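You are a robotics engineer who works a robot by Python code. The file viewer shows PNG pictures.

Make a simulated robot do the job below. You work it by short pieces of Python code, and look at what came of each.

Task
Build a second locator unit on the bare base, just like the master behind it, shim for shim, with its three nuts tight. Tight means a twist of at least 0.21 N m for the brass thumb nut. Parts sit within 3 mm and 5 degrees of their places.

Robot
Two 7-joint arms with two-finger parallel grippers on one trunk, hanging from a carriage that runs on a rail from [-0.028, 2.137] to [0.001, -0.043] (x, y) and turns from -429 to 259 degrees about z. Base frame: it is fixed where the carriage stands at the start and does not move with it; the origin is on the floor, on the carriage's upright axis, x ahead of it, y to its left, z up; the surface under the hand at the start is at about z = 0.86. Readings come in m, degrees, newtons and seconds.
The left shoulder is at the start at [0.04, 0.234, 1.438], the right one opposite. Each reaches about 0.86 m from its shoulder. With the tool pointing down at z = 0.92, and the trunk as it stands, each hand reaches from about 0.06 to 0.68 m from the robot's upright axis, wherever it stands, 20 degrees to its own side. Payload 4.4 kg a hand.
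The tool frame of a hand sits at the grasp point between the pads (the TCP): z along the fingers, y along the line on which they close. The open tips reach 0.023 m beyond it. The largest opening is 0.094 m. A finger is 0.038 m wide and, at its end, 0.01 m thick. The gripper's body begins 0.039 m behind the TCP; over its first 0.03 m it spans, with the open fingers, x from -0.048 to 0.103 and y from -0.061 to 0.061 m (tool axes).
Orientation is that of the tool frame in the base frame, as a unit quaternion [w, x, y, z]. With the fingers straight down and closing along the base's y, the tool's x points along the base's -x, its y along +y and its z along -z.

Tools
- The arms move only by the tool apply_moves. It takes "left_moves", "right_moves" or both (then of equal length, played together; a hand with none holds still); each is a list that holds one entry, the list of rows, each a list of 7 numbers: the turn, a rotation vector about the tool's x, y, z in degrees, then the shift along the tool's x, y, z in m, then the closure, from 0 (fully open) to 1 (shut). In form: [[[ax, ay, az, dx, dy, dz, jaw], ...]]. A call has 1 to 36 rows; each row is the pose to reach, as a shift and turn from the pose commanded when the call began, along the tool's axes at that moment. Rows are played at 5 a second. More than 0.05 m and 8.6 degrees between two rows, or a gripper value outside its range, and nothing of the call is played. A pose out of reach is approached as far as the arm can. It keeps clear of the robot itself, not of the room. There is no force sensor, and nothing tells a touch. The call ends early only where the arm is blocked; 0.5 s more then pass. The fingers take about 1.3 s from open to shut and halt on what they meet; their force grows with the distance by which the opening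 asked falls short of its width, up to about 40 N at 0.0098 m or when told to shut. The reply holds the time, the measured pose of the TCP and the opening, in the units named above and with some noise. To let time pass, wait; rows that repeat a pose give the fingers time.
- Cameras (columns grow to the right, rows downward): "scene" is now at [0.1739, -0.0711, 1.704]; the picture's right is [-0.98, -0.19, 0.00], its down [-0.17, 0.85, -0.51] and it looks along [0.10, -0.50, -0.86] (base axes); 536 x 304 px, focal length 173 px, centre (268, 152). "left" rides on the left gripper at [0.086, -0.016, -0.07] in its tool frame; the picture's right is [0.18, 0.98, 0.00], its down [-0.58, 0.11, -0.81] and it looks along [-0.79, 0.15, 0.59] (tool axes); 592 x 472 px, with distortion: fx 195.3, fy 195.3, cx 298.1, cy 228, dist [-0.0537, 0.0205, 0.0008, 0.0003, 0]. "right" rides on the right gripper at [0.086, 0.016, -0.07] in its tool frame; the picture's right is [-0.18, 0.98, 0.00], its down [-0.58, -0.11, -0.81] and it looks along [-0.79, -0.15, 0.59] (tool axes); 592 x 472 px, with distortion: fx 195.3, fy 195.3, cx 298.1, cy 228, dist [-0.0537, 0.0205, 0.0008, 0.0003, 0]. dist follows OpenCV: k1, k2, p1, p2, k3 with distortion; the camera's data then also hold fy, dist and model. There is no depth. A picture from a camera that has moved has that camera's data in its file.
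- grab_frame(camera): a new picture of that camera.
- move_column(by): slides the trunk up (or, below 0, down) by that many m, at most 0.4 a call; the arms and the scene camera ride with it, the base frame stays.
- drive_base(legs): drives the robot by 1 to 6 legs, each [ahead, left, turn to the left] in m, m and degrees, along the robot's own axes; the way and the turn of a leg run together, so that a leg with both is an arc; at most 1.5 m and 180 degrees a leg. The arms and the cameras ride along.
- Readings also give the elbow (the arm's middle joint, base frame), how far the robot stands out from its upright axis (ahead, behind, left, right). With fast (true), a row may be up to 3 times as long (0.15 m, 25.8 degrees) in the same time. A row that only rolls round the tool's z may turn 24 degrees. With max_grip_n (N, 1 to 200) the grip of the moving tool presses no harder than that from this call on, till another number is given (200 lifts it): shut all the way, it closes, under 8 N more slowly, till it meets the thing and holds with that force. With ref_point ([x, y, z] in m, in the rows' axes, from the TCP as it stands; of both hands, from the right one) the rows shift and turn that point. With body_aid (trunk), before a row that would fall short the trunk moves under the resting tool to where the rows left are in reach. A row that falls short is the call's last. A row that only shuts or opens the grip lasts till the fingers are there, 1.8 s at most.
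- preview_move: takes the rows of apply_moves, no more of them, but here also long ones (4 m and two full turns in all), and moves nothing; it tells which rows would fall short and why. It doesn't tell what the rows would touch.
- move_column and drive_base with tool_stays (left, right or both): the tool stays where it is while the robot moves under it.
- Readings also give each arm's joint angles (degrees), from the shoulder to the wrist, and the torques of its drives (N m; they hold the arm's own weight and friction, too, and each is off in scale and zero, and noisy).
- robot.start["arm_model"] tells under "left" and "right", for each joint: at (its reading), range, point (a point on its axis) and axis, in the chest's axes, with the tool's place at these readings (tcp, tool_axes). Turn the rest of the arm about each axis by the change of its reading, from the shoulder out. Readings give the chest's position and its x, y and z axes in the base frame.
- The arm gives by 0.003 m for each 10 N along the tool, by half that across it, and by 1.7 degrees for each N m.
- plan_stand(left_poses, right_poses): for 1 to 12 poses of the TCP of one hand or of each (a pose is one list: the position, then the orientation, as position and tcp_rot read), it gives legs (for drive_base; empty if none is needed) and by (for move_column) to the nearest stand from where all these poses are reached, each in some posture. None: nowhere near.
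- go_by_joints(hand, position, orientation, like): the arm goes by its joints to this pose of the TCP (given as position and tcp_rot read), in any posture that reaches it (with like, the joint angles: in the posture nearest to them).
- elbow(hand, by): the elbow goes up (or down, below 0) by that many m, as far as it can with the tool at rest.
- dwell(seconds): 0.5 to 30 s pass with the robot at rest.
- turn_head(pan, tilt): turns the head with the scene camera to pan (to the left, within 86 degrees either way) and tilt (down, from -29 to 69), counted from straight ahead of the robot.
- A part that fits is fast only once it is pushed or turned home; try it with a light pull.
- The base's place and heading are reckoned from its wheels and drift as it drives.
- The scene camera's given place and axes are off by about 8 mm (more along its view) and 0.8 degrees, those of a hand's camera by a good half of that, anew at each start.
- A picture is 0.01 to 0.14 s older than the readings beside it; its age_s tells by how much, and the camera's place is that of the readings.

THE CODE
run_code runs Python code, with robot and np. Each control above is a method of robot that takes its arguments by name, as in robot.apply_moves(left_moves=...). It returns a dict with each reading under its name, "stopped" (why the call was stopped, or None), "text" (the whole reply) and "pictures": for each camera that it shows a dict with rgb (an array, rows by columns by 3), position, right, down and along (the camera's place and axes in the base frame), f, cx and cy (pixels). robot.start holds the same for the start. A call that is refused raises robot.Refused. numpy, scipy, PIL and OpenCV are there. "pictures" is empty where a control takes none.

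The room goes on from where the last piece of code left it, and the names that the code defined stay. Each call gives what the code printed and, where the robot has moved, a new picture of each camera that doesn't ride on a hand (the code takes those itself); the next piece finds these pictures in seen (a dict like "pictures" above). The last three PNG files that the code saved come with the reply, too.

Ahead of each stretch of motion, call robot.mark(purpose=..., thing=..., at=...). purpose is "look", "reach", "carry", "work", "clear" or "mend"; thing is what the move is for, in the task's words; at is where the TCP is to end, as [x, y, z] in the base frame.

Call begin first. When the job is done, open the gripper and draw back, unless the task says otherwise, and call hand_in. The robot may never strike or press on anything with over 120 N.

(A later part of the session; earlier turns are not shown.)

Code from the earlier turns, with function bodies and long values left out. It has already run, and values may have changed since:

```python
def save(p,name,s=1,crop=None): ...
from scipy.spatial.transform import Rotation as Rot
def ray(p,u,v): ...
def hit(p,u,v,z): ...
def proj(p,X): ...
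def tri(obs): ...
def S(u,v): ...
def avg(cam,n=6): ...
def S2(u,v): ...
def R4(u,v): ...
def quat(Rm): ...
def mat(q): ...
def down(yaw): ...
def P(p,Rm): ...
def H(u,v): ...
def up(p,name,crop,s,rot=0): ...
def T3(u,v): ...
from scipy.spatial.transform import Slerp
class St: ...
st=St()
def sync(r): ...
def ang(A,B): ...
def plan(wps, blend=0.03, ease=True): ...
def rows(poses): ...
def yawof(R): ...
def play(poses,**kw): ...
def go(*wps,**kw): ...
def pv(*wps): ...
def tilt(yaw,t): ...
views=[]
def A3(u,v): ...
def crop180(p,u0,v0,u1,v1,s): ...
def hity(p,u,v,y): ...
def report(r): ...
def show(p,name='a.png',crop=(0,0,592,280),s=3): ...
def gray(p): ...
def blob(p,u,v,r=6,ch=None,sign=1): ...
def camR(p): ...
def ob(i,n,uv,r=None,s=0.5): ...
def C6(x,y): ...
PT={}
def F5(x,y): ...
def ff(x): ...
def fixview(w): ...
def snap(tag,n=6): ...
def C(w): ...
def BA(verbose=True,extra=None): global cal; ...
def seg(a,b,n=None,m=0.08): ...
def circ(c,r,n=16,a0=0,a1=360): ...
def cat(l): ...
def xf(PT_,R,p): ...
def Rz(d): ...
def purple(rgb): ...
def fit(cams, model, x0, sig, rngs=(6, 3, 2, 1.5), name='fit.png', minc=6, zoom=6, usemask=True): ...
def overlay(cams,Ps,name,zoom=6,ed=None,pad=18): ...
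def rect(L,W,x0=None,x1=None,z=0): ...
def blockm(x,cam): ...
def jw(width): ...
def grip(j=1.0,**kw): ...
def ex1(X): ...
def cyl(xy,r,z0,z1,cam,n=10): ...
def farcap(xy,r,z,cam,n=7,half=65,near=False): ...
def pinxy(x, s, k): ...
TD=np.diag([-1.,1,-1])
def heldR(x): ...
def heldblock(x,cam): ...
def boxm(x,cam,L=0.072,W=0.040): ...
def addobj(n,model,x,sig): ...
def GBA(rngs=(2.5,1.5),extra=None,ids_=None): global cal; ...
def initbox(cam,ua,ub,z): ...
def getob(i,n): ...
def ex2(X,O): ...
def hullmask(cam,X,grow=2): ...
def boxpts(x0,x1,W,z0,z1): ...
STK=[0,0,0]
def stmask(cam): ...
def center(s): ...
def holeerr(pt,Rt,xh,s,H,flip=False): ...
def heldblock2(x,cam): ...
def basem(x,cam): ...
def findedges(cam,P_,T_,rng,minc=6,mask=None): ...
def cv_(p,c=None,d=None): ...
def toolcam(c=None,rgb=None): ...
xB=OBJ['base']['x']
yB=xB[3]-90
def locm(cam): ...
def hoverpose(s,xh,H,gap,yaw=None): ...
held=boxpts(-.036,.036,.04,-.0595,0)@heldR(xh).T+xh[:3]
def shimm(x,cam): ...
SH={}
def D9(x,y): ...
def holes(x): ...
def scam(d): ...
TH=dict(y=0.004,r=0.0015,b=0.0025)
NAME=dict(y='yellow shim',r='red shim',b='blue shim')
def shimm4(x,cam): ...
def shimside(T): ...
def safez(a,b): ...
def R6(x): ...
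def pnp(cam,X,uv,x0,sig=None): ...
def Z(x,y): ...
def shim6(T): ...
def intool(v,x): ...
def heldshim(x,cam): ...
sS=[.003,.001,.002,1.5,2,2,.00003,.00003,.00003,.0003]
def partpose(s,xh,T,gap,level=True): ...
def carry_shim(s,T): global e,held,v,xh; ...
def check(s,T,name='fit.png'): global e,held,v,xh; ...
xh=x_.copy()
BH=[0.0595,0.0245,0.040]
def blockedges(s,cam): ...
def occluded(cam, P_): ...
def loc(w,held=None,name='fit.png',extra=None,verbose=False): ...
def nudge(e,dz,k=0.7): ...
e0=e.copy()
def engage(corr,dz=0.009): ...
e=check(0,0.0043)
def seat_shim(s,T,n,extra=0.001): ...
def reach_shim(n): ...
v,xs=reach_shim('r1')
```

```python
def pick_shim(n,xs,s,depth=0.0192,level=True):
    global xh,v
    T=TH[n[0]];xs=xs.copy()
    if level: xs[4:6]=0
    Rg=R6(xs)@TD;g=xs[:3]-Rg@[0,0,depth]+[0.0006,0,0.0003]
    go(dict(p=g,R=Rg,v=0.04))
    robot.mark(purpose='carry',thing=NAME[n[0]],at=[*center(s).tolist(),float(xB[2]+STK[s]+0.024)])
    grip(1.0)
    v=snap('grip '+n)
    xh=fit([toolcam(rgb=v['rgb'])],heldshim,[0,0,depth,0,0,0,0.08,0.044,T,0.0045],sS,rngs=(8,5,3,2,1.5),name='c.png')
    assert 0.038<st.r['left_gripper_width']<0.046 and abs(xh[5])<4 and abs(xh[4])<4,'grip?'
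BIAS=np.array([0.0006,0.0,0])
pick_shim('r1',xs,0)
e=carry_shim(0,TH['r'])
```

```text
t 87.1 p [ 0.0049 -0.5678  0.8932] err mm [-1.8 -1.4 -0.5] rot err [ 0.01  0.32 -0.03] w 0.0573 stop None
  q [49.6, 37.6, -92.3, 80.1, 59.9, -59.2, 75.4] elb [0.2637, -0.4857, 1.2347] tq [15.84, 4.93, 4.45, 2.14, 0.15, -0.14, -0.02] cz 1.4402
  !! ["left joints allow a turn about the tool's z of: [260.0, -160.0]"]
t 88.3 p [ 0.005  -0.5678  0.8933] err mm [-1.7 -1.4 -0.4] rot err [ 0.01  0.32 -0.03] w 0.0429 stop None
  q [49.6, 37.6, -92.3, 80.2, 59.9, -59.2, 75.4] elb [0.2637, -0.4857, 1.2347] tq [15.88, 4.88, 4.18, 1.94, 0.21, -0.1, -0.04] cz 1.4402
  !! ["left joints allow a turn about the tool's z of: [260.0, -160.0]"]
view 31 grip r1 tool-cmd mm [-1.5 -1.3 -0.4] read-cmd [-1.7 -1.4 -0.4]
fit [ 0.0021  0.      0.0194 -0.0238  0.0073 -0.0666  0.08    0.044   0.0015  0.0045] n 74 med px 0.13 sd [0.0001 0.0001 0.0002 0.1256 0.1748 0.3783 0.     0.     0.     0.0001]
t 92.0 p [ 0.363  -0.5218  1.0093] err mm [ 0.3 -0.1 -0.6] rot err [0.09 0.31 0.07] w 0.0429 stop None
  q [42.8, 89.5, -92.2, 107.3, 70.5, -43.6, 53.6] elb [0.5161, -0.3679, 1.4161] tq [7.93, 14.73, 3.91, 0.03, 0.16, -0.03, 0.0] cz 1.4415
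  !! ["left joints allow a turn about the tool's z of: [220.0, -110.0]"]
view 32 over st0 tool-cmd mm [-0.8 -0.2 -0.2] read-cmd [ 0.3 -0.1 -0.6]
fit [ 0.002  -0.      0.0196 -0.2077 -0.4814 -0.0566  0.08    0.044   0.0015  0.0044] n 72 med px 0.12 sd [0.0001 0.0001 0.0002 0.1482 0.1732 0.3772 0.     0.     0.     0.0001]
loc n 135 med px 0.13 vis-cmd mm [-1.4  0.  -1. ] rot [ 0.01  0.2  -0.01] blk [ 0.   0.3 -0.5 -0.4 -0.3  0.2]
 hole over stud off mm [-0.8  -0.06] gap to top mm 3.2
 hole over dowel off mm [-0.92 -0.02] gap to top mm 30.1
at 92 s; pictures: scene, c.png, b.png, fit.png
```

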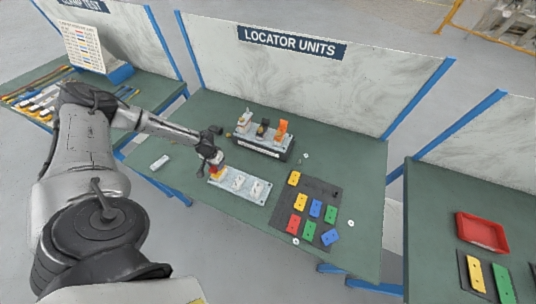

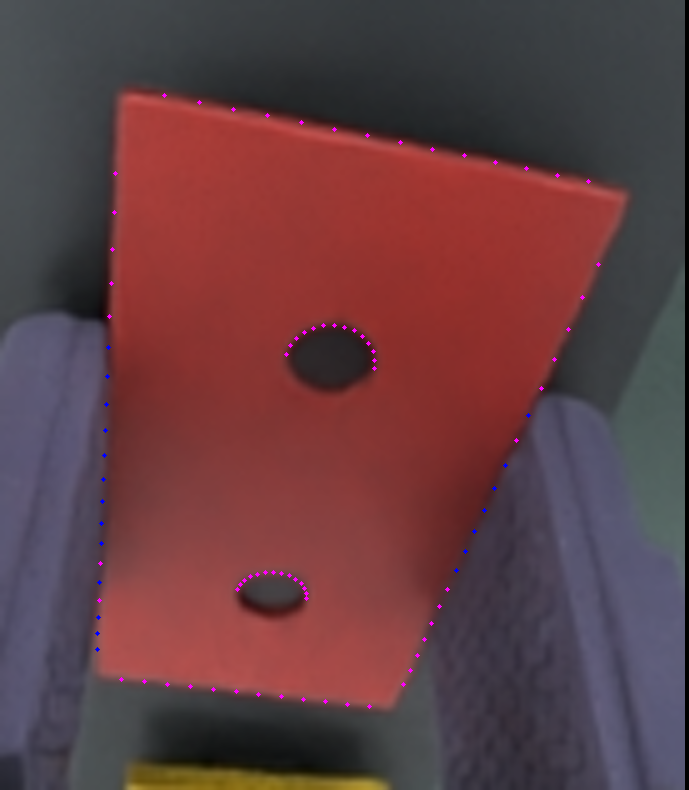

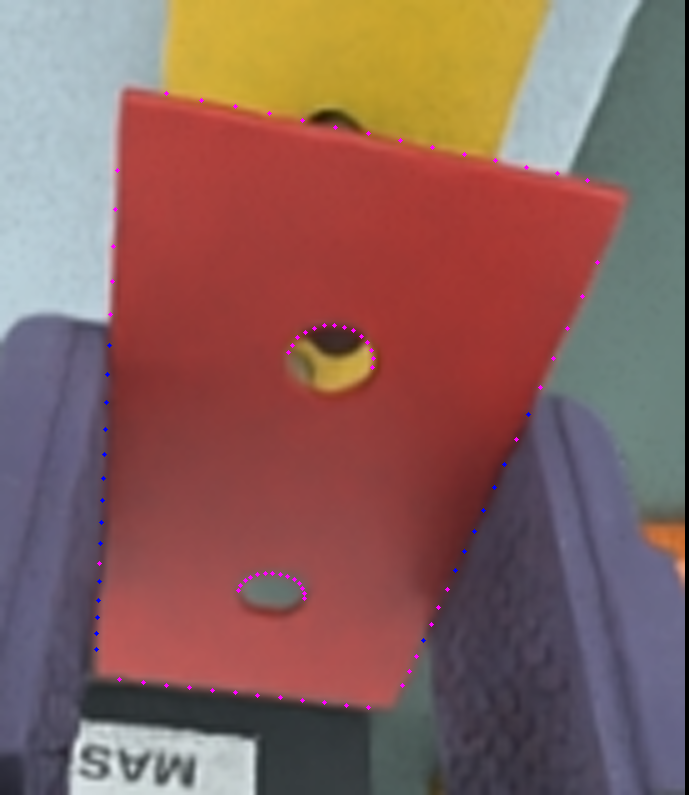

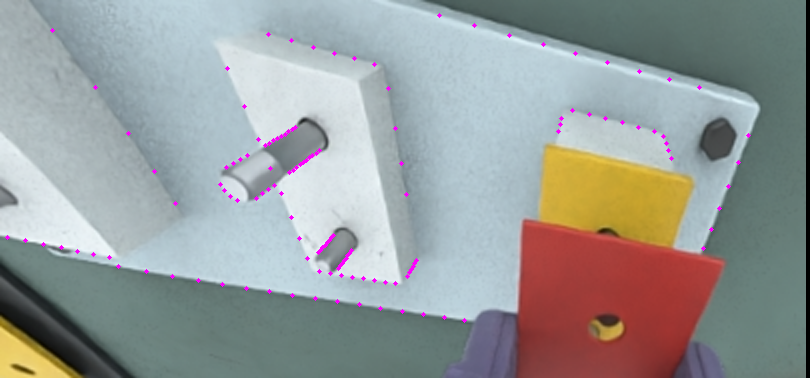

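```python
def put_shim(s,n,k=0.45):
    global e
    T=TH[n[0]];x0=xh.copy()
    assert np.linalg.norm(e)<0.0019
    engage(-e*k,0.0095);e=check(s,T,name=None)
    err=v['vp']-st.p
    assert err[2]<0.0018 and abs(xh[4]-x0[4])<1.5 and abs(xh[2]-x0[2])<0.0012,'not on'
    seat_shim(s,T,n,extra=0.002)
put_shim(0,'r1')
v,xs=reach_shim('r2')
```

```text
t 93.2 p [ 0.3631 -0.5214  1.0002] err mm [ 0.   0.3 -0.2] rot err [0.01 0.23 0.07] w 0.0429 stop None
  q [42.1, 88.6, -92.7, 106.1, 70.1, -42.4, 53.7] elb [0.5151, -0.3667, 1.4126] tq [7.78, 14.74, 3.84, -0.07, 0.13, -0.08, 0.0] cz 1.4415
  !! ["left joints allow a turn about the tool's z of: [220.0, -110.0]"]
view 33 over st0 tool-cmd mm [-0.7 -0.1  0.2] read-cmd [ 0.   0.3 -0.2]
fit [ 0.0019 -0.      0.0198 -0.1294 -0.2284  0.4262  0.08    0.044   0.0015  0.0039] n 72 med px 0.18 sd [0.0001 0.0001 0.0002 0.1437 0.1746 0.391  0.     0.     0.     0.0001]
loc n 133 med px 0.14 vis-cmd mm [-0.6  0.4 -0.5] rot [-0.05  0.17  0.02] blk [ 0.   0.3 -0.7 -0.3 -0.3  0.1]
 hole over stud off mm [0.33 0.25] gap to top mm -5.9
 hole over dowel off mm [0.27 0.29] gap to top mm 20.8
t 94.8 p [ 0.3626 -0.5215  0.9689] err mm [-0.5  0.2  2.9] rot err [0.   0.55 0.15] w 0.0429 stop None
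  q [39.8, 84.7, -93.7, 101.5, 69.0, -38.9, 54.3] elb [0.5052, -0.3848, 1.3919] tq [7.26, 13.95, 2.76, -1.44, 0.07, -0.17, -0.04] cz 1.4416
  !! ["left joints allow a turn about the tool's z of: [220.0, -110.0]"]
view 34 seated r1 tool-cmd mm [-0.6  0.1  2.2] read-cmd [-0.5  0.2  2.9]
fit [ 0.0031 -0.0003  0.0192 -0.6272 -0.6089 -0.1757  0.08    0.044   0.0015  0.0038] n 72 med px 0.22 sd [0.0001 0.0001 0.0002 0.1855 0.1903 0.4497 0.     0.     0.     0.0001]
t 95.8 p [ 0.3623 -0.5216  0.9658] err mm [-0.8  0.1 -0.2] rot err [0.33 0.07 0.23] w 0.0567 stop None
  q [39.7, 84.3, -93.7, 101.2, 68.8, -39.3, 54.5] elb [0.5032, -0.3829, 1.3874] tq [8.69, 15.47, 3.58, 0.11, 0.15, -0.2, -0.03] cz 1.4414
  !! ["left joints allow a turn about the tool's z of: [220.0, -110.0]"]
t 99.6 p [-0.0674 -0.4548  0.9134] err mm [-1.4 -0.8  0.9] rot err [ 0.08 -0.08  0.08] w 0.0567 stop None
  q [47.0, 30.9, -93.4, 93.9, 49.5, -69.3, 97.1] elb [0.229, -0.475, 1.2072] tq [14.68, 2.6, 4.23, 3.54, 0.15, -0.06, -0.04] cz 1.4404
  !! ["left joints allow a turn about the tool's z of: [290.0, -140.0]"]
view 35 hover r2 tool-cmd mm [-1.2 -0.6  1. ] read-cmd [-1.4 -0.8  0.9]
fit [ -0.0663  -0.456    0.8746 -89.3209  -0.0329  -0.4367] n 88 med px 0.12 sd [0.0001 0.0001 0.0002 0.1091 0.1889 0.4389]
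was [ -0.0667  -0.4543   0.874  -91.2138] in tool [-0.0015  0.0009  0.0389  1.8287 -0.1167 -0.4383]
at 100 s; pictures: scene, c.png, fit.png
```

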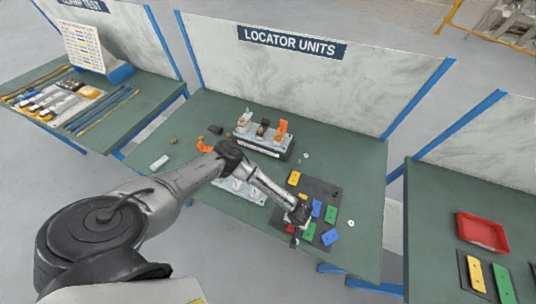

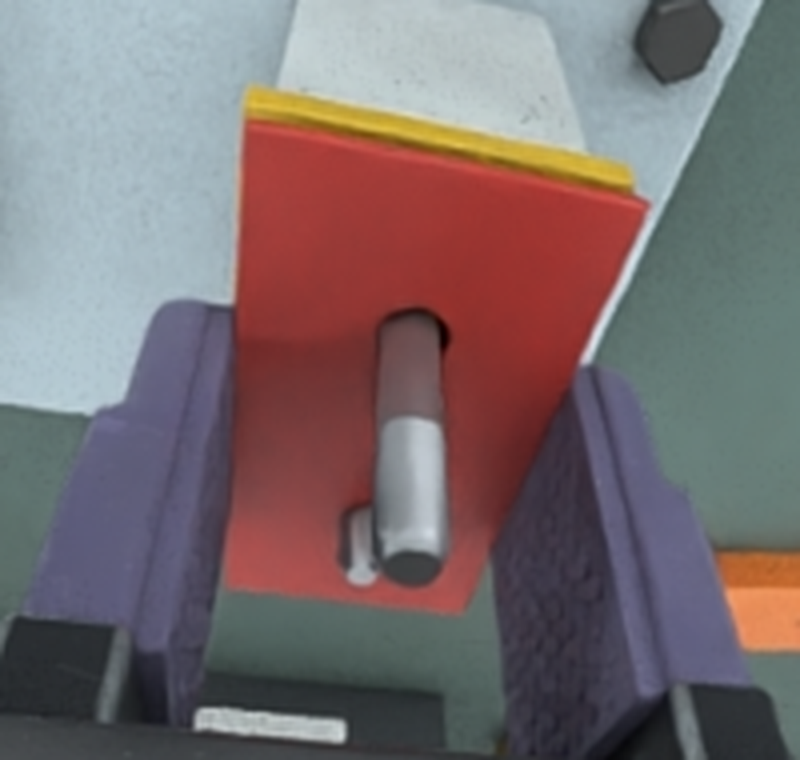

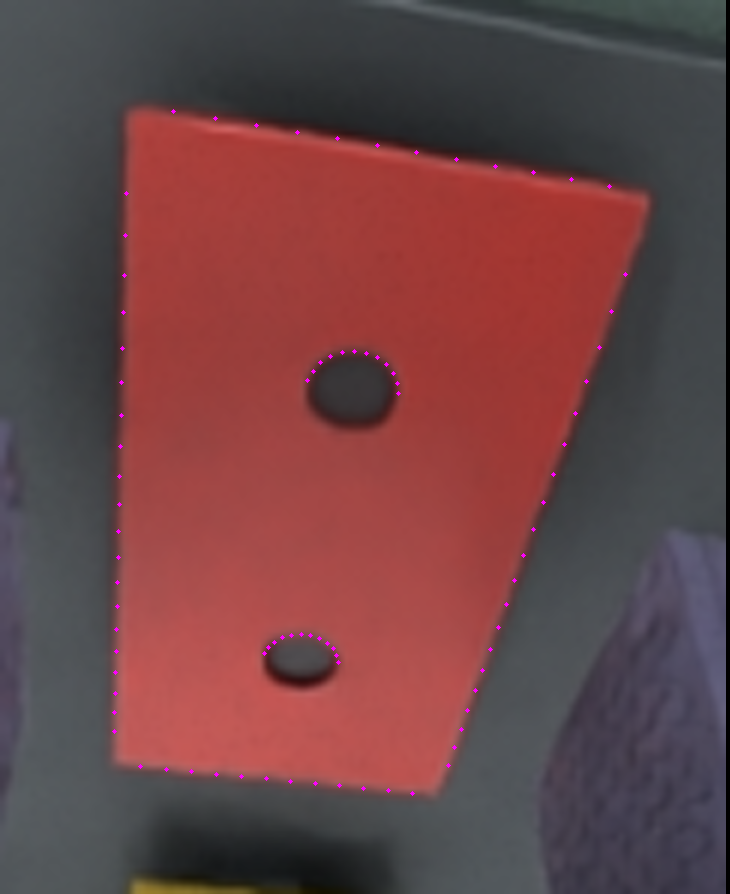

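```python
def carry_shim(s,T,name='fit.png'):
    global xh,held,e,v
    tgt,Rg=partpose(s,xh,T,0.0045);p=st.p
    zc=max(tgt[2]+0.02,safez(p,[tgt[0]-0.06,0])+0.002)
    wp=[dict(p=p+[0,0,0.045],b=0.03,v=0.13),dict(p=[0.075,p[1]+(tgt[1]-p[1])*0.6,1.005],R=Slerp([0,1],Rot.from_matrix([st.R,Rg]))(0.7).as_matrix(),b=0.04),dict(p=[tgt[0],tgt[1],zc+0.004],R=Rg,b=0.010,v=0.19),dict(p=tgt,v=0.035)]
    go(*wp)
    return check(s,T,name)
pick_shim('r2',xs,1)
e=carry_shim(1,TH['r'],None)
c=C(v);P_=np.concatenate([blockedges(0,c)[0],locm(c)[0]]);up(v,'a.png',(330,40,592,250),6)
overlay([c],[P_],'fit.png',3)
```

```text
t 101.0 p [-0.0672 -0.4553  0.8939] err mm [-1.5  0.7 -0.2] rot err [ 0.16  0.   -0.11] w 0.0567 stop None
  q [45.5, 29.7, -93.1, 90.3, 48.8, -67.5, 97.3] elb [0.2287, -0.464, 1.2007] tq [14.61, 1.73, 4.22, 3.42, 0.22, -0.06, -0.11] cz 1.4404
  !! ["left joints allow a turn about the tool's z of: [290.0, -140.0]"]
t 102.4 p [-0.0672 -0.4552  0.8939] err mm [-1.5  0.8 -0.2] rot err [ 0.16  0.   -0.11] w 0.0428 stop None
  q [45.5, 29.7, -93.1, 90.3, 48.8, -67.5, 97.3] elb [0.2287, -0.464, 1.2007] tq [14.8, 2.06, 4.17, 3.45, 0.18, -0.09, -0.08] cz 1.4404
  !! ["left joints allow a turn about the tool's z of: [290.0, -140.0]"]
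view 36 grip r2 tool-cmd mm [-1.9  0.5 -0. ] read-cmd [-1.5  0.8 -0.2]
fit [ 0.0004 -0.      0.0199 -0.1504 -0.2175 -0.6463  0.08    0.044   0.0015  0.0045] n 73 med px 0.13 sd [0.0002 0.0001 0.0002 0.1358 0.2052 0.3699 0.     0.     0.     0.0001]
t 106.1 p [ 0.2571 -0.5224  0.978 ] err mm [-0.2 -0.9 -0.2] rot err [0.18 0.24 0.18] w 0.0428 stop None
  q [44.8, 76.7, -92.3, 109.0, 60.3, -51.7, 70.7] elb [0.4743, -0.4131, 1.3559] tq [9.81, 11.97, 4.08, 1.42, 0.14, -0.11, -0.01] cz 1.4404
  !! ["left joints allow a turn about the tool's z of: [250.0, -100.0]"]
view 37 over st1 tool-cmd mm [-0.4 -0.7  0. ] read-cmd [-0.2 -0.9 -0.2]
fit [ 0.0003  0.      0.0202 -0.1035 -0.5005 -0.4871  0.08    0.044   0.0015  0.0045] n 76 med px 0.12 sd [0.0001 0.0001 0.0002 0.1401 0.1741 0.3567 0.     0.     0.     0.0001]
loc n 196 med px 0.16 vis-cmd mm [-0.5 -0.1 -0.6] rot [0.08 0.23 0.12] blk [ 0.4  0.3 -0.5 -0.4 -0.3  0.1]
 hole over stud off mm [ 0.06 -0.24] gap to top mm 3.5
 hole over dowel off mm [ 0.17 -0.2 ] gap to top mm 29.7
at 106 s; pictures: scene, c.png, a.png, fit.png
```

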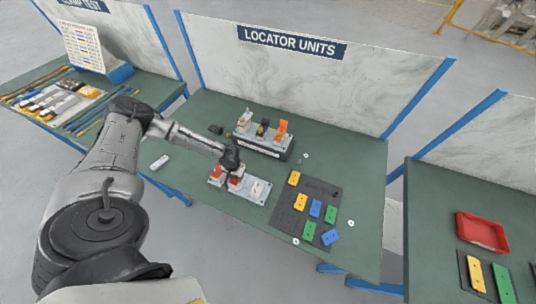

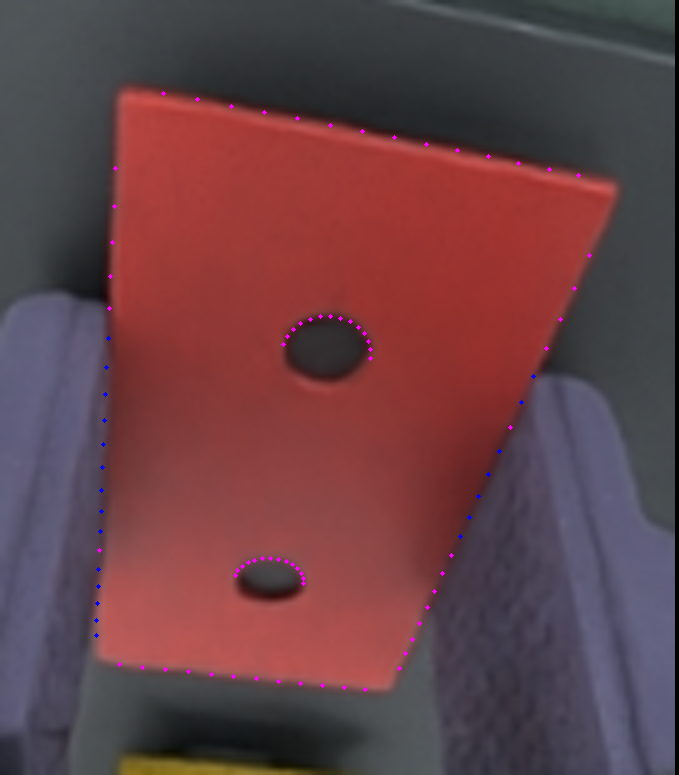

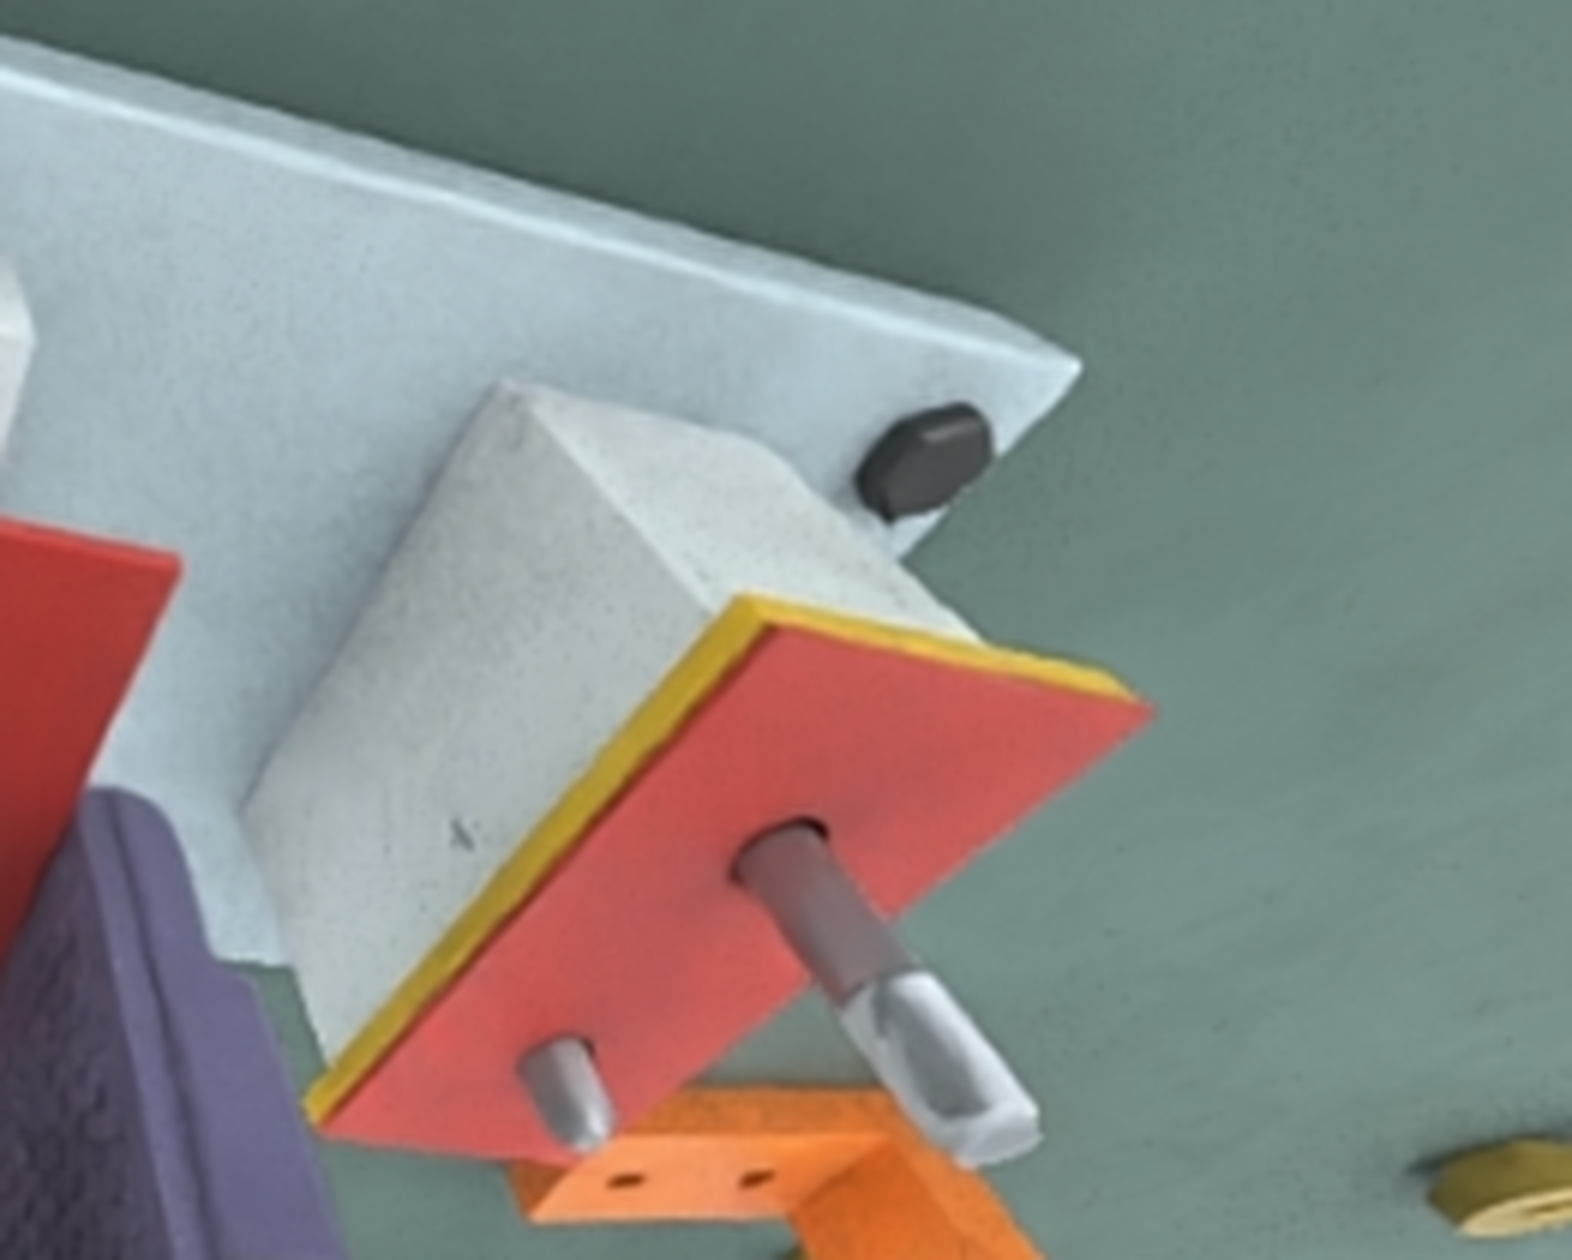

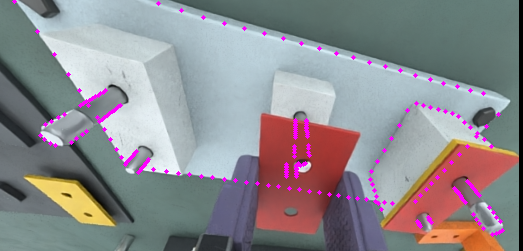

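```python
c=C(v)
def A6(x,y): return (330+x/6-.5,40+y/6-.5)
X=np.array([[-.04,-.022,0],[-.04,.022,0],[.04,-.022,0],[-.018,0,0],[.018,0,0]])
for nm,uv,loc_ in [('red fr',A6(778,626),(-.04,-.022)),('red fl',A6(1157,708),(-.04,.022)),('red br',A6(322,1132),(.04,-.022)),('yel fr bottom',A6(741,594),(-.04,-.022)),('yel br bottom',A6(303,1103),(.04,-.022)),('blk fr bottom',A6(503,379),(-.036,-.02)),('blk br bottom',A6(243,810),(.036,-.02)),('stud top',A6(997,1138),(-.018,0)),('dowel top',A6(588,1140),(.018,0))]:
    xy=center(0)+(Rz(yB)@[*loc_,0])[:2];o,d=ray(c,*uv);q=o+d*((xy-o[:2])@d[:2]/(d[:2]@d[:2]));print(nm,q,((q[:2]-xy)*1000).round(1))
cm=C(views[1]);yy=PT['mblkL'][1];print(PT['mblkL'],PT['mblkR'])
for n,(u,v_,dy) in dict(l0=(524,697,0),ly0=(570,490,.004),ly1=(573,474,.004),lr1=(574,469,.004),ltop=(587,405,0),m0=(731,754,0),mr0=(737,661,.004),mr1=(738,655,.004),my1=(739,638,.004),mb1=(740,632,.004),mtop=(765,562,0),r0=(1123,858,0),rb0=(1305,723,.004),rb1=(1305,710,.004),ry1=(1305,690,.004),rtop=(1136,586,0),mstud=(851,484,-.018),rstud=(1190,497,-.018)).items():
    print(n,hity(cm,*A3(u,v_),yy+dy))
```

```text
red fr [ 0.3397 -0.4797  0.9446] [0.1 0.3]
red fl [ 0.3837 -0.4791  0.9445] [0.1 0.3]
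red br [ 0.3415 -0.5592  0.9442] [0.9 0.8]
yel fr bottom [ 0.3396 -0.48    0.9385] [-0.  -0.1]
yel br bottom [ 0.3406 -0.56    0.9385] [-0.1 -0. ]
blk fr bottom [ 0.3418 -0.4835  0.8789] [0.2 0.4]
blk br bottom [ 0.3437 -0.5548  0.877 ] [1.2 1.1]
stud top [ 0.3621 -0.5013  0.9836] [0.2 0.4]
dowel top [ 0.3622 -0.5378  0.9578] [-0.1 -0.1]
[ 0.3839 -0.7733  0.9493] [ 0.3459 -0.7746  0.9495]
l0 [ 0.3449 -0.7733  0.9502]
ly0 [ 0.3435 -0.7693  1.0095]
ly1 [ 0.3438 -0.7693  1.0142]
lr1 [ 0.3438 -0.7693  1.0157]
ltop [ 0.3471 -0.7733  1.0343]
m0 [ 0.2798 -0.7733  0.9506]
mr0 [ 0.2816 -0.7693  0.9754]
mr1 [ 0.2816 -0.7693  0.9769]
my1 [ 0.2821 -0.7693  0.9811]
mb1 [ 0.2822 -0.7693  0.9827]
mtop [ 0.2795 -0.7733  1.0005]
r0 [ 0.1757 -0.7733  0.9513]
rb0 [ 0.1355 -0.7693  0.991 ]
rb1 [ 0.1354 -0.7693  0.9938]
ry1 [ 0.1353 -0.7693  0.9982]
rtop [ 0.1759 -0.7733  1.0134]
mstud [ 0.2603 -0.7913  1.0225]
rstud [ 0.1561 -0.7913  1.0359]
at 106 s; pictures: none, as the robot has not moved
```

```python
BH[:]=[0.061,0.0255,0.041];STK[:]=[0.061+0.006,0.0255,0.041]
xB[13]=0.984-xB[2]
TH.update(y=0.0043,r=0.0016,b=0.0026)
put_shim(1,'r2')
v,xs=reach_shim('y3')
```

```text
t 107.4 p [ 0.2563 -0.5217  0.9688] err mm [-1.  -0.3  0.1] rot err [0.1  0.32 0.18] w 0.0428 stop None
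  q [46.9, 75.6, -96.0, 107.6, 59.9, -49.9, 71.4] elb [0.473, -0.415, 1.3516] tq [9.96, 11.54, 3.95, 1.49, 0.21, -0.15, -0.02] cz 1.4403
  !! ["left joints allow a turn about the tool's z of: [250.0, -100.0]"]
view 38 over st1 tool-cmd mm [-0.4 -0.3 -0.7] read-cmd [-1.  -0.3  0.1]
fit [ 0.0004  0.      0.0201 -0.2652 -0.2723 -0.8247  0.08    0.044   0.0015  0.0041] n 73 med px 0.23 sd [0.0001 0.0001 0.0002 0.1527 0.1768 0.3961 0.     0.     0.     0.0001]
loc n 187 med px 0.23 vis-cmd mm [-0.2  0.3 -1.4] rot [0.01 0.42 0.09] blk [ 0.4  0.3 -0.5 -0.5 -0.1  0.2]
 hole over stud off mm [0.3  0.38] gap to top mm -6.7
 hole over dowel off mm [0.28 0.42] gap to top mm 19.4
t 109.3 p [ 0.2562 -0.522   0.9254] err mm [-1.1 -0.6 -1. ] rot err [-0.06  0.32  0.26] w 0.0428 stop None
  q [43.5, 71.0, -96.6, 101.0, 58.2, -45.8, 71.8] elb [0.4539, -0.4238, 1.3282] tq [10.18, 12.51, 3.73, 1.49, 0.2, -0.02, -0.06] cz 1.4403
  !! ["left joints allow a turn about the tool's z of: [260.0, -100.0]"]
view 39 seated r2 tool-cmd mm [-1.  -1.1 -1. ] read-cmd [-1.1 -0.6 -1. ]
fit [ 0.0003  0.      0.0203 -0.1154 -0.2561 -0.5705  0.08    0.044   0.0015  0.0046] n 67 med px 0.19 sd [0.0001 0.0001 0.0002 0.1604 0.2184 0.449  0.     0.     0.     0.0001]
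t 110.0 p [ 0.2562 -0.522   0.9255] err mm [-1.1 -0.6 -0.9] rot err [ 0.1 -0.   0.1] w 0.0568 stop None
  q [43.5, 71.0, -96.6, 101.0, 58.1, -46.2, 71.9] elb [0.4559, -0.4261, 1.3288] tq [10.44, 12.15, 3.59, 1.08, 0.27, -0.21, -0.12] cz 1.4403
  !! ["left joints allow a turn about the tool's z of: [260.0, -100.0]"]
t 113.5 p [-0.0644 -0.5636  0.9145] err mm [-1.5 -0.5 -0.5] rot err [ 0.07  0.25 -0.19] w 0.0568 stop None
  q [52.1, 29.9, -90.9, 77.1, 60.3, -64.2, 85.2] elb [0.2162, -0.4884, 1.231] tq [17.15, 3.19, 4.52, 2.4, 0.14, -0.15, -0.01] cz 1.4407
  !! ["left joints allow a turn about the tool's z of: [260.0, -140.0]"]
view 40 hover y3 tool-cmd mm [-2.3 -0.6 -0.4] read-cmd [-1.5 -0.5 -0.5]
fit [ -0.0633  -0.5644   0.8777 -90.8979   0.1368  -0.1065] n 88 med px 0.12 sd [0.0001 0.0001 0.0002 0.1103 0.1977 0.4093]
was [ -0.0636  -0.5634   0.8765 -85.5167] in tool [-0.0009  0.002   0.0369 -5.2212  0.074   0.1259]
at 113 s; pictures: scene, c.png, fit.png
```

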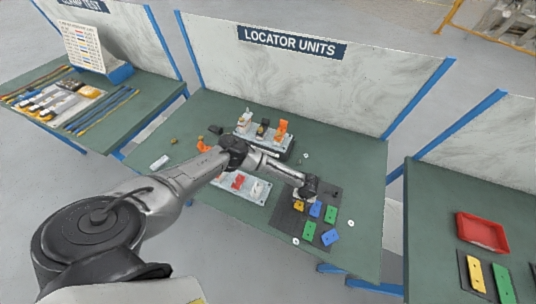

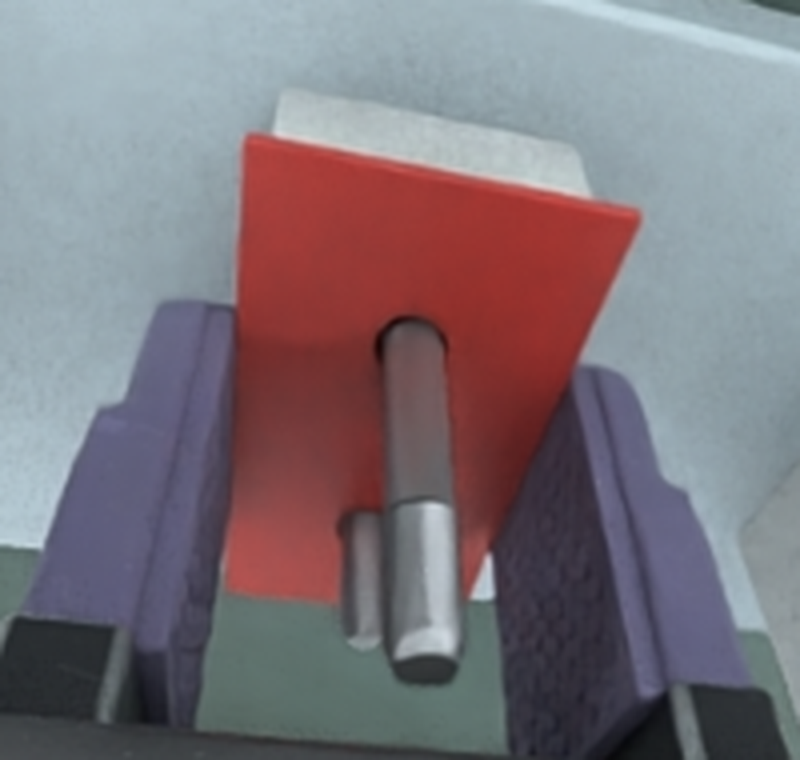

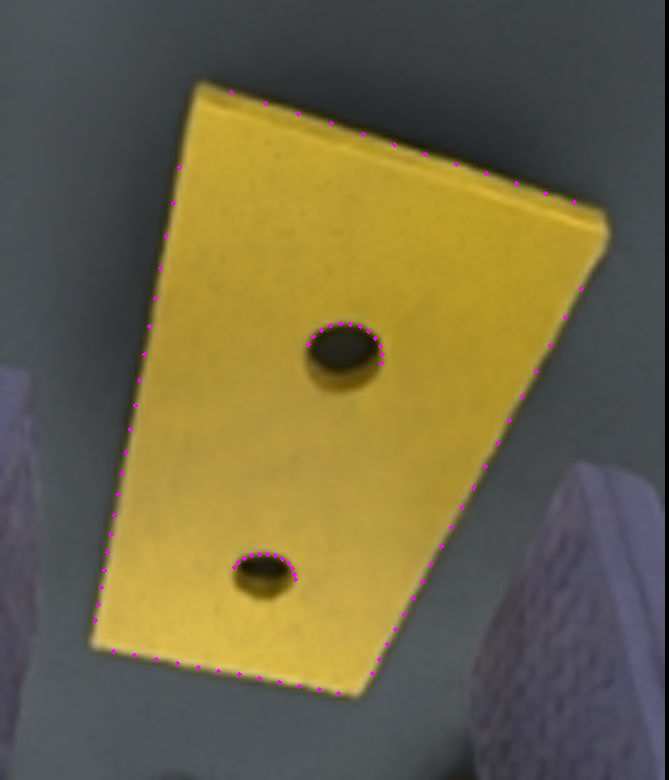

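```python
def pick_shim(n,xs,s,depth=0.0192,level=True):
    global xh,v
    T=TH[n[0]];xs=xs.copy()
    if level: xs[4:6]=0
    Rg=R6(xs)@TD;g=xs[:3]-Rg@[0,0,depth]+[0.001,0,0.0002]
    go(dict(p=g+(st.p-g)*[0,0,0.5],R=Rg,v=0.04,w=20,b=0.003),dict(p=g,R=Rg,v=0.04))
    robot.mark(purpose='carry',thing=NAME[n[0]],at=[*center(s).tolist(),float(xB[2]+STK[s]+0.024)])
    grip(1.0)
    v=snap('grip '+n)
    xh=fit([toolcam(rgb=v['rgb'])],heldshim,[0,0,depth,0,0,0,0.08,0.044,T,0.0045],sS,rngs=(8,5,3,2,1.5),name=None)
    assert 0.038<st.r['left_gripper_width']<0.046 and abs(xh[5])<4 and abs(xh[4])<4,'grip?'
pick_shim('y3',xs,1,depth=0.0182)
e=carry_shim(1,TH['y'],None)
put_shim(1,'y3')
v,xs=reach_shim('bl1')
```

```text
t 114.7 p [-0.0643 -0.5646  0.896 ] err mm [-2.  -0.2 -0.1] rot err [ 0.24 -0.08  0.09] w 0.0568 stop None
  q [51.2, 28.3, -91.7, 73.2, 60.7, -62.2, 78.5] elb [0.2099, -0.4862, 1.2226] tq [16.75, 2.28, 4.43, 2.04, 0.23, -0.06, -0.09] cz 1.4407
  !! ["left joints allow a turn about the tool's z of: [260.0, -100.0]"]
t 116.0 p [-0.0643 -0.5646  0.896 ] err mm [-2.  -0.2 -0.1] rot err [ 0.32 -0.    0.09] w 0.043 stop None
  q [51.2, 28.3, -91.6, 73.2, 60.7, -62.2, 78.5] elb [0.2099, -0.4862, 1.2226] tq [16.87, 2.35, 4.44, 1.73, 0.28, -0.12, -0.13] cz 1.4407
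  !! ["left joints allow a turn about the tool's z of: [260.0, -100.0]"]
view 41 grip y3 tool-cmd mm [-1.8 -0.6 -0.1] read-cmd [-2.  -0.2 -0.1]
fit [ 0.0007  0.0001  0.0194 -0.1026 -0.5957 -0.4104  0.08    0.044   0.0043  0.0044] n 93 med px 0.13 sd [0.0001 0.0001 0.0002 0.1248 0.2123 0.3517 0.     0.     0.     0.0001]
t 119.5 p [ 0.2571 -0.5212  0.9815] err mm [-0.2  0.6  1.1] rot err [0.05 0.24 0.15] w 0.043 stop None
  q [46.0, 76.9, -93.3, 109.0, 61.4, -51.6, 70.0] elb [0.479, -0.4138, 1.3612] tq [9.98, 11.93, 4.2, 1.37, 0.3, -0.07, -0.1] cz 1.4408
  !! ["left joints allow a turn about the tool's z of: [250.0, -100.0]"]
view 42 over st1 tool-cmd mm [-0.4  0.4  0.4] read-cmd [-0.2  0.6  1.1]
fit [ 0.0007  0.0001  0.0194 -0.1415 -0.62   -0.4324  0.08    0.044   0.0043  0.0044] n 92 med px 0.14 sd [0.0001 0.0001 0.0002 0.1201 0.1915 0.3367 0.     0.     0.     0.0001]
loc n 186 med px 0.24 vis-cmd mm [-0.4  0.1 -0.2] rot [0.05 0.31 0.05] blk [ 0.3  0.3  0.   0.  -0.   0.2]
 hole over stud off mm [0.14 0.09] gap to top mm 4.3
 hole over dowel off mm [0.15 0.13] gap to top mm 30.4
t 120.6 p [ 0.2561 -0.521   0.9712] err mm [-1.1  0.9  0.3] rot err [0.05 0.24 0.15] w 0.043 stop None
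  q [45.2, 75.9, -93.4, 107.9, 60.7, -50.8, 70.4] elb [0.4745, -0.4165, 1.353] tq [9.4, 11.36, 3.41, 2.07, 0.32, -0.12, 0.01] cz 1.4409
  !! ["left joints allow a turn about the tool's z of: [250.0, -100.0]"]
view 43 over st1 tool-cmd mm [-1.3 -0.1  0.7] read-cmd [-1.1  0.9  0.3]
fit [ 0.0007  0.0001  0.0193 -0.193  -0.5826 -0.5474  0.08    0.044   0.0043  0.0044] n 92 med px 0.13 sd [0.0001 0.0001 0.0002 0.1186 0.1929 0.331  0.     0.     0.     0.0001]
loc n 179 med px 0.23 vis-cmd mm [-0.9  0.3  0.6] rot [0.02 0.33 0.11] blk [ 0.3  0.3  0.  -0.4 -0.2  0.2]
 hole over stud off mm [-0.52  0.26] gap to top mm -4.4
 hole over dowel off mm [-0.5  0.3] gap to top mm 21.7
t 122.4 p [ 0.2563 -0.5227  0.9293] err mm [-0.9 -0.8 -0.7] rot err [0.13 0.33 0.15] w 0.043 stop None
  q [44.5, 71.5, -97.2, 101.4, 59.6, -46.0, 70.8] elb [0.4563, -0.4239, 1.33] tq [10.12, 12.31, 3.84, 1.7, 0.18, -0.11, -0.04] cz 1.4404
  !! ["left joints allow a turn about the tool's z of: [260.0, -100.0]"]
view 44 seated y3 tool-cmd mm [-0.9 -0.8  0.3] read-cmd [-0.9 -0.8 -0.7]
fit [ 0.0007  0.0001  0.0193 -0.1861 -0.3519 -0.8481  0.08    0.044   0.0043  0.0047] n 89 med px 0.14 sd [0.0001 0.0001 0.0002 0.1296 0.2222 0.38   0.     0.     0.     0.0001]
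t 123.2 p [ 0.2562 -0.5226  0.9286] err mm [-1.  -0.7 -1.4] rot err [0.13 0.33 0.15] w 0.0572 stop None
  q [44.4, 71.4, -97.2, 101.2, 59.5, -45.9, 70.9] elb [0.4545, -0.4251, 1.3294] tq [10.33, 11.67, 3.4, 0.91, 0.28, -0.2, -0.11] cz 1.4403
  !! ["left joints allow a turn about the tool's z of: [260.0, -100.0]"]
t 126.9 p [-0.1387 -0.563   0.9141] err mm [-1.7  0.9  0.6] rot err [0.17 0.32 0.18] w 0.0572 stop None
  q [53.4, 18.9, -89.8, 65.4, 61.9, -65.8, 76.2] elb [0.1379, -0.4818, 1.2227] tq [18.0, 0.6, 4.21, 2.33, 0.15, -0.03, -0.04] cz 1.44
  !! ["left joints allow a turn about the tool's z of: [250.0, -100.0]"]
view 45 hover bl1 tool-cmd mm [-1.8 -0.4  0.5] read-cmd [-1.7  0.9  0.6]
fit [ -0.1377  -0.5649   0.8751 -89.3727  -0.0306  -0.3017] n 88 med px 0.12 sd [0.0001 0.0001 0.0002 0.1099 0.1928 0.4575]
was [ -0.1377  -0.5642   0.875  -93.0981] in tool [-0.0006  0.0013  0.039   3.5941 -0.2021 -0.0549]
at 127 s; pictures: scene, c.png, fit.png
```

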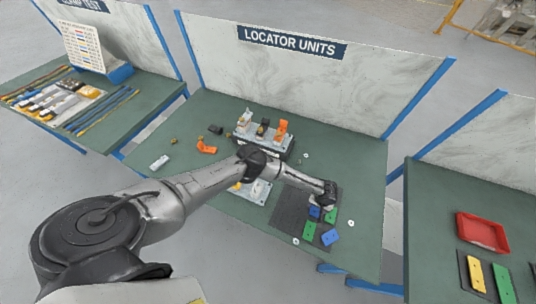

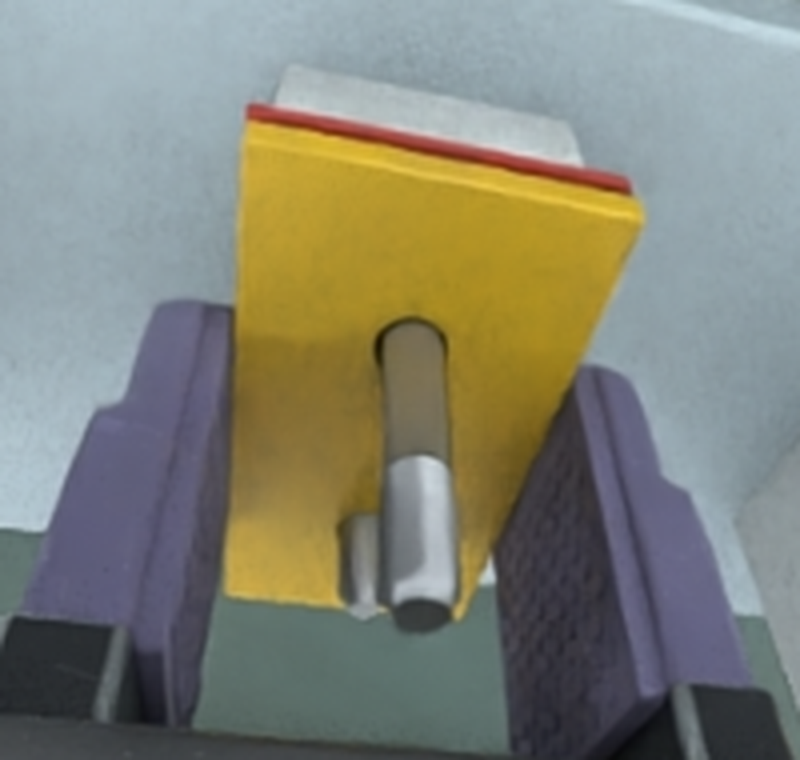

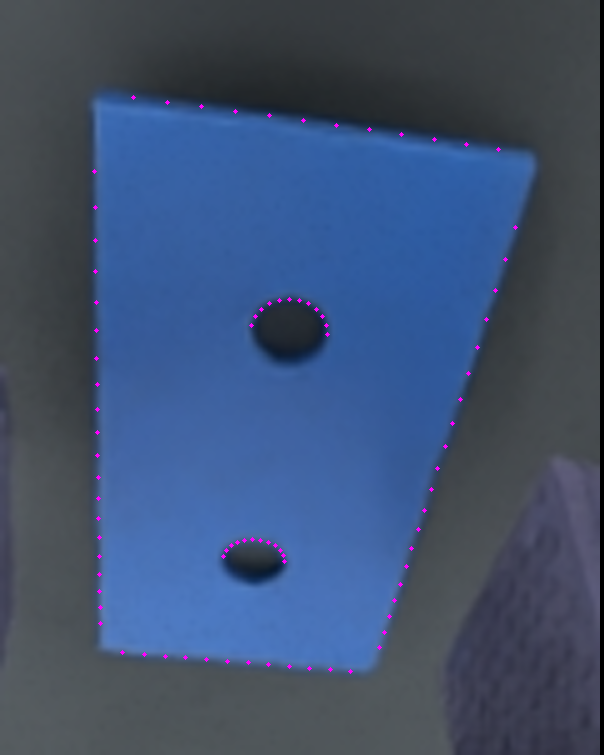

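```python
def report(r):
    p=np.array(r['left_position']);R=mat(r['left_tcp_rot'])
    print('t',r['time'],'p',p,'err',((p-st.p)*1000).round(1),Rot.from_matrix(R@st.R.T).as_rotvec(degrees=True).round(2),'w',r['left_gripper_width'],'tq',r['left_joint torques'],'q7',r['left_joint angles'][6],r['stopped'] or '')
    known=('time','left_','right_','trunk','robot x','stands','chest','head','left joints allow')
    ex=[l for l in r['text'].split('\n') if not l.startswith(known)]
    if ex: print('  !!',ex)
    return ex
pick_shim('bl1',xs,1,depth=0.0188)
e=carry_shim(1,TH['b'],None)
put_shim(1,'bl1')
v,xs=reach_shim('bl2');up(v,'a.png',(150,20,450,260),4)
```

```text
t 128.2 p [-0.1367 -0.5656  0.8936] err [ 0.  -0.7 -0.5] [0.24 0.08 0.02] w 0.0572 tq [17.63, -0.29, 4.04, 1.71, 0.14, -0.03, -0.09] q7 77.7 
t 129.5 p [-0.1367 -0.5655  0.8936] err [ 0.  -0.6 -0.5] [0.24 0.08 0.02] w 0.0431 tq [17.83, -0.09, 3.93, 1.78, 0.23, -0.09, -0.06] q7 77.7 
view 46 grip bl1 tool-cmd mm [-0.1 -0.7 -0.5] read-cmd [ 0.  -0.6 -0.5]
fit [ 0.0002  0.0001  0.0187 -0.0223 -0.3265 -0.4914  0.08    0.044   0.0026  0.0044] n 83 med px 0.13 sd [0.0001 0.0001 0.0002 0.1173 0.1937 0.3581 0.     0.     0.     0.0001]
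t 133.6 p [ 0.2557 -0.5226  0.9788] err [-1.6 -1.3  0.7] [-0.01 -0.16  0.23] w 0.0431 tq [9.77, 11.54, 4.15, 1.16, 0.14, -0.04, -0.03] q7 71.3 
view 47 over st1 tool-cmd mm [-1.7 -1.2  0.2] read-cmd [-1.6 -1.3  0.7]
fit [ 0.0001  0.0001  0.0189  0.0185 -0.4954 -0.1604  0.08    0.044   0.0026  0.0045] n 83 med px 0.12 sd [0.0001 0.0001 0.0002 0.1234 0.1656 0.358  0.     0.     0.     0.0001]
loc n 186 med px 0.23 vis-cmd mm [-1.  -0.1  0.1] rot [-0.07 -0.06  0.19] blk [-0.   0.3  0.  -0.4 -0.   0.1]
 hole over stud off mm [-0.43 -0.23] gap to top mm 4.3
 hole over dowel off mm [-0.28 -0.18] gap to top mm 30.5
t 134.6 p [ 0.2575 -0.5212  0.9703] err [0.1 0.  1.7] [-0.01 -0.16  0.23] w 0.0431 tq [10.13, 11.64, 3.87, 1.4, 0.16, -0.06, -0.02] q7 71.4 
view 48 over st1 tool-cmd mm [-0.   0.   1.2] read-cmd [0.1 0.  1.7]
fit [ 0.0001  0.0001  0.019   0.0852 -0.4362 -0.1845  0.08    0.044   0.0026  0.0041] n 83 med px 0.24 sd [0.0001 0.0001 0.0002 0.1347 0.1784 0.3929 0.     0.     0.     0.0001]
loc n 174 med px 0.15 vis-cmd mm [-0.6  0.1  0.3] rot [-0.05  0.05  0.13] blk [ 0.4  0.2 -0.2 -0.4 -0.2  0.2]
 hole over stud off mm [ 0.11 -0.01] gap to top mm -5.1
 hole over dowel off mm [0.26 0.03] gap to top mm 21.1
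t 136.3 p [ 0.2571 -0.521   0.9343] err [-0.3  0.2  0.7] [-0.25 -0.08  0.23] w 0.0431 tq [9.51, 11.93, 3.24, 0.59, 0.26, -0.07, -0.1] q7 71.8 
view 49 seated bl1 tool-cmd mm [-0.6 -0.2  0.8] read-cmd [-0.3  0.2  0.7]
fit [ 0.0004  0.0001  0.0188 -0.1063 -0.7035 -0.2866  0.08    0.044   0.0026  0.0046] n 81 med px 0.23 sd [0.0001 0.0001 0.0002 0.1374 0.1738 0.3719 0.     0.     0.     0.0001]
t 137.1 p [ 0.2568 -0.5207  0.9329] err [-0.6  0.5 -0.7] [-0.09  0.08  0.23] w 0.0571 tq [10.62, 11.98, 3.61, 1.12, 0.24, -0.19, -0.07] q7 71.7 
t 141.2 p [-0.2296 -0.4706  0.9129] err [-0.2 -2.1 -0.6] [0.05 0.41 0.37] w 0.0571 tq [17.77, -2.61, 3.95, 2.36, 0.14, -0.17, -0.04] q7 54.1 
view 50 hover bl2 tool-cmd mm [ 0.  -2.7 -0.8] read-cmd [-0.2 -2.1 -0.6]
fit [  -0.2287   -0.4701    0.8718 -130.5729    9.875    11.1345] n 88 med px 0.13 sd [0.0001 0.0001 0.0002 0.124  0.1558 0.3933]
was [  -0.2301   -0.4688    0.875  -127.7507] in tool [ 0.0013 -0.      0.0409 -4.9952  9.1832 12.0178]
at 141 s; pictures: scene, c.png, fit.png, a.png
```

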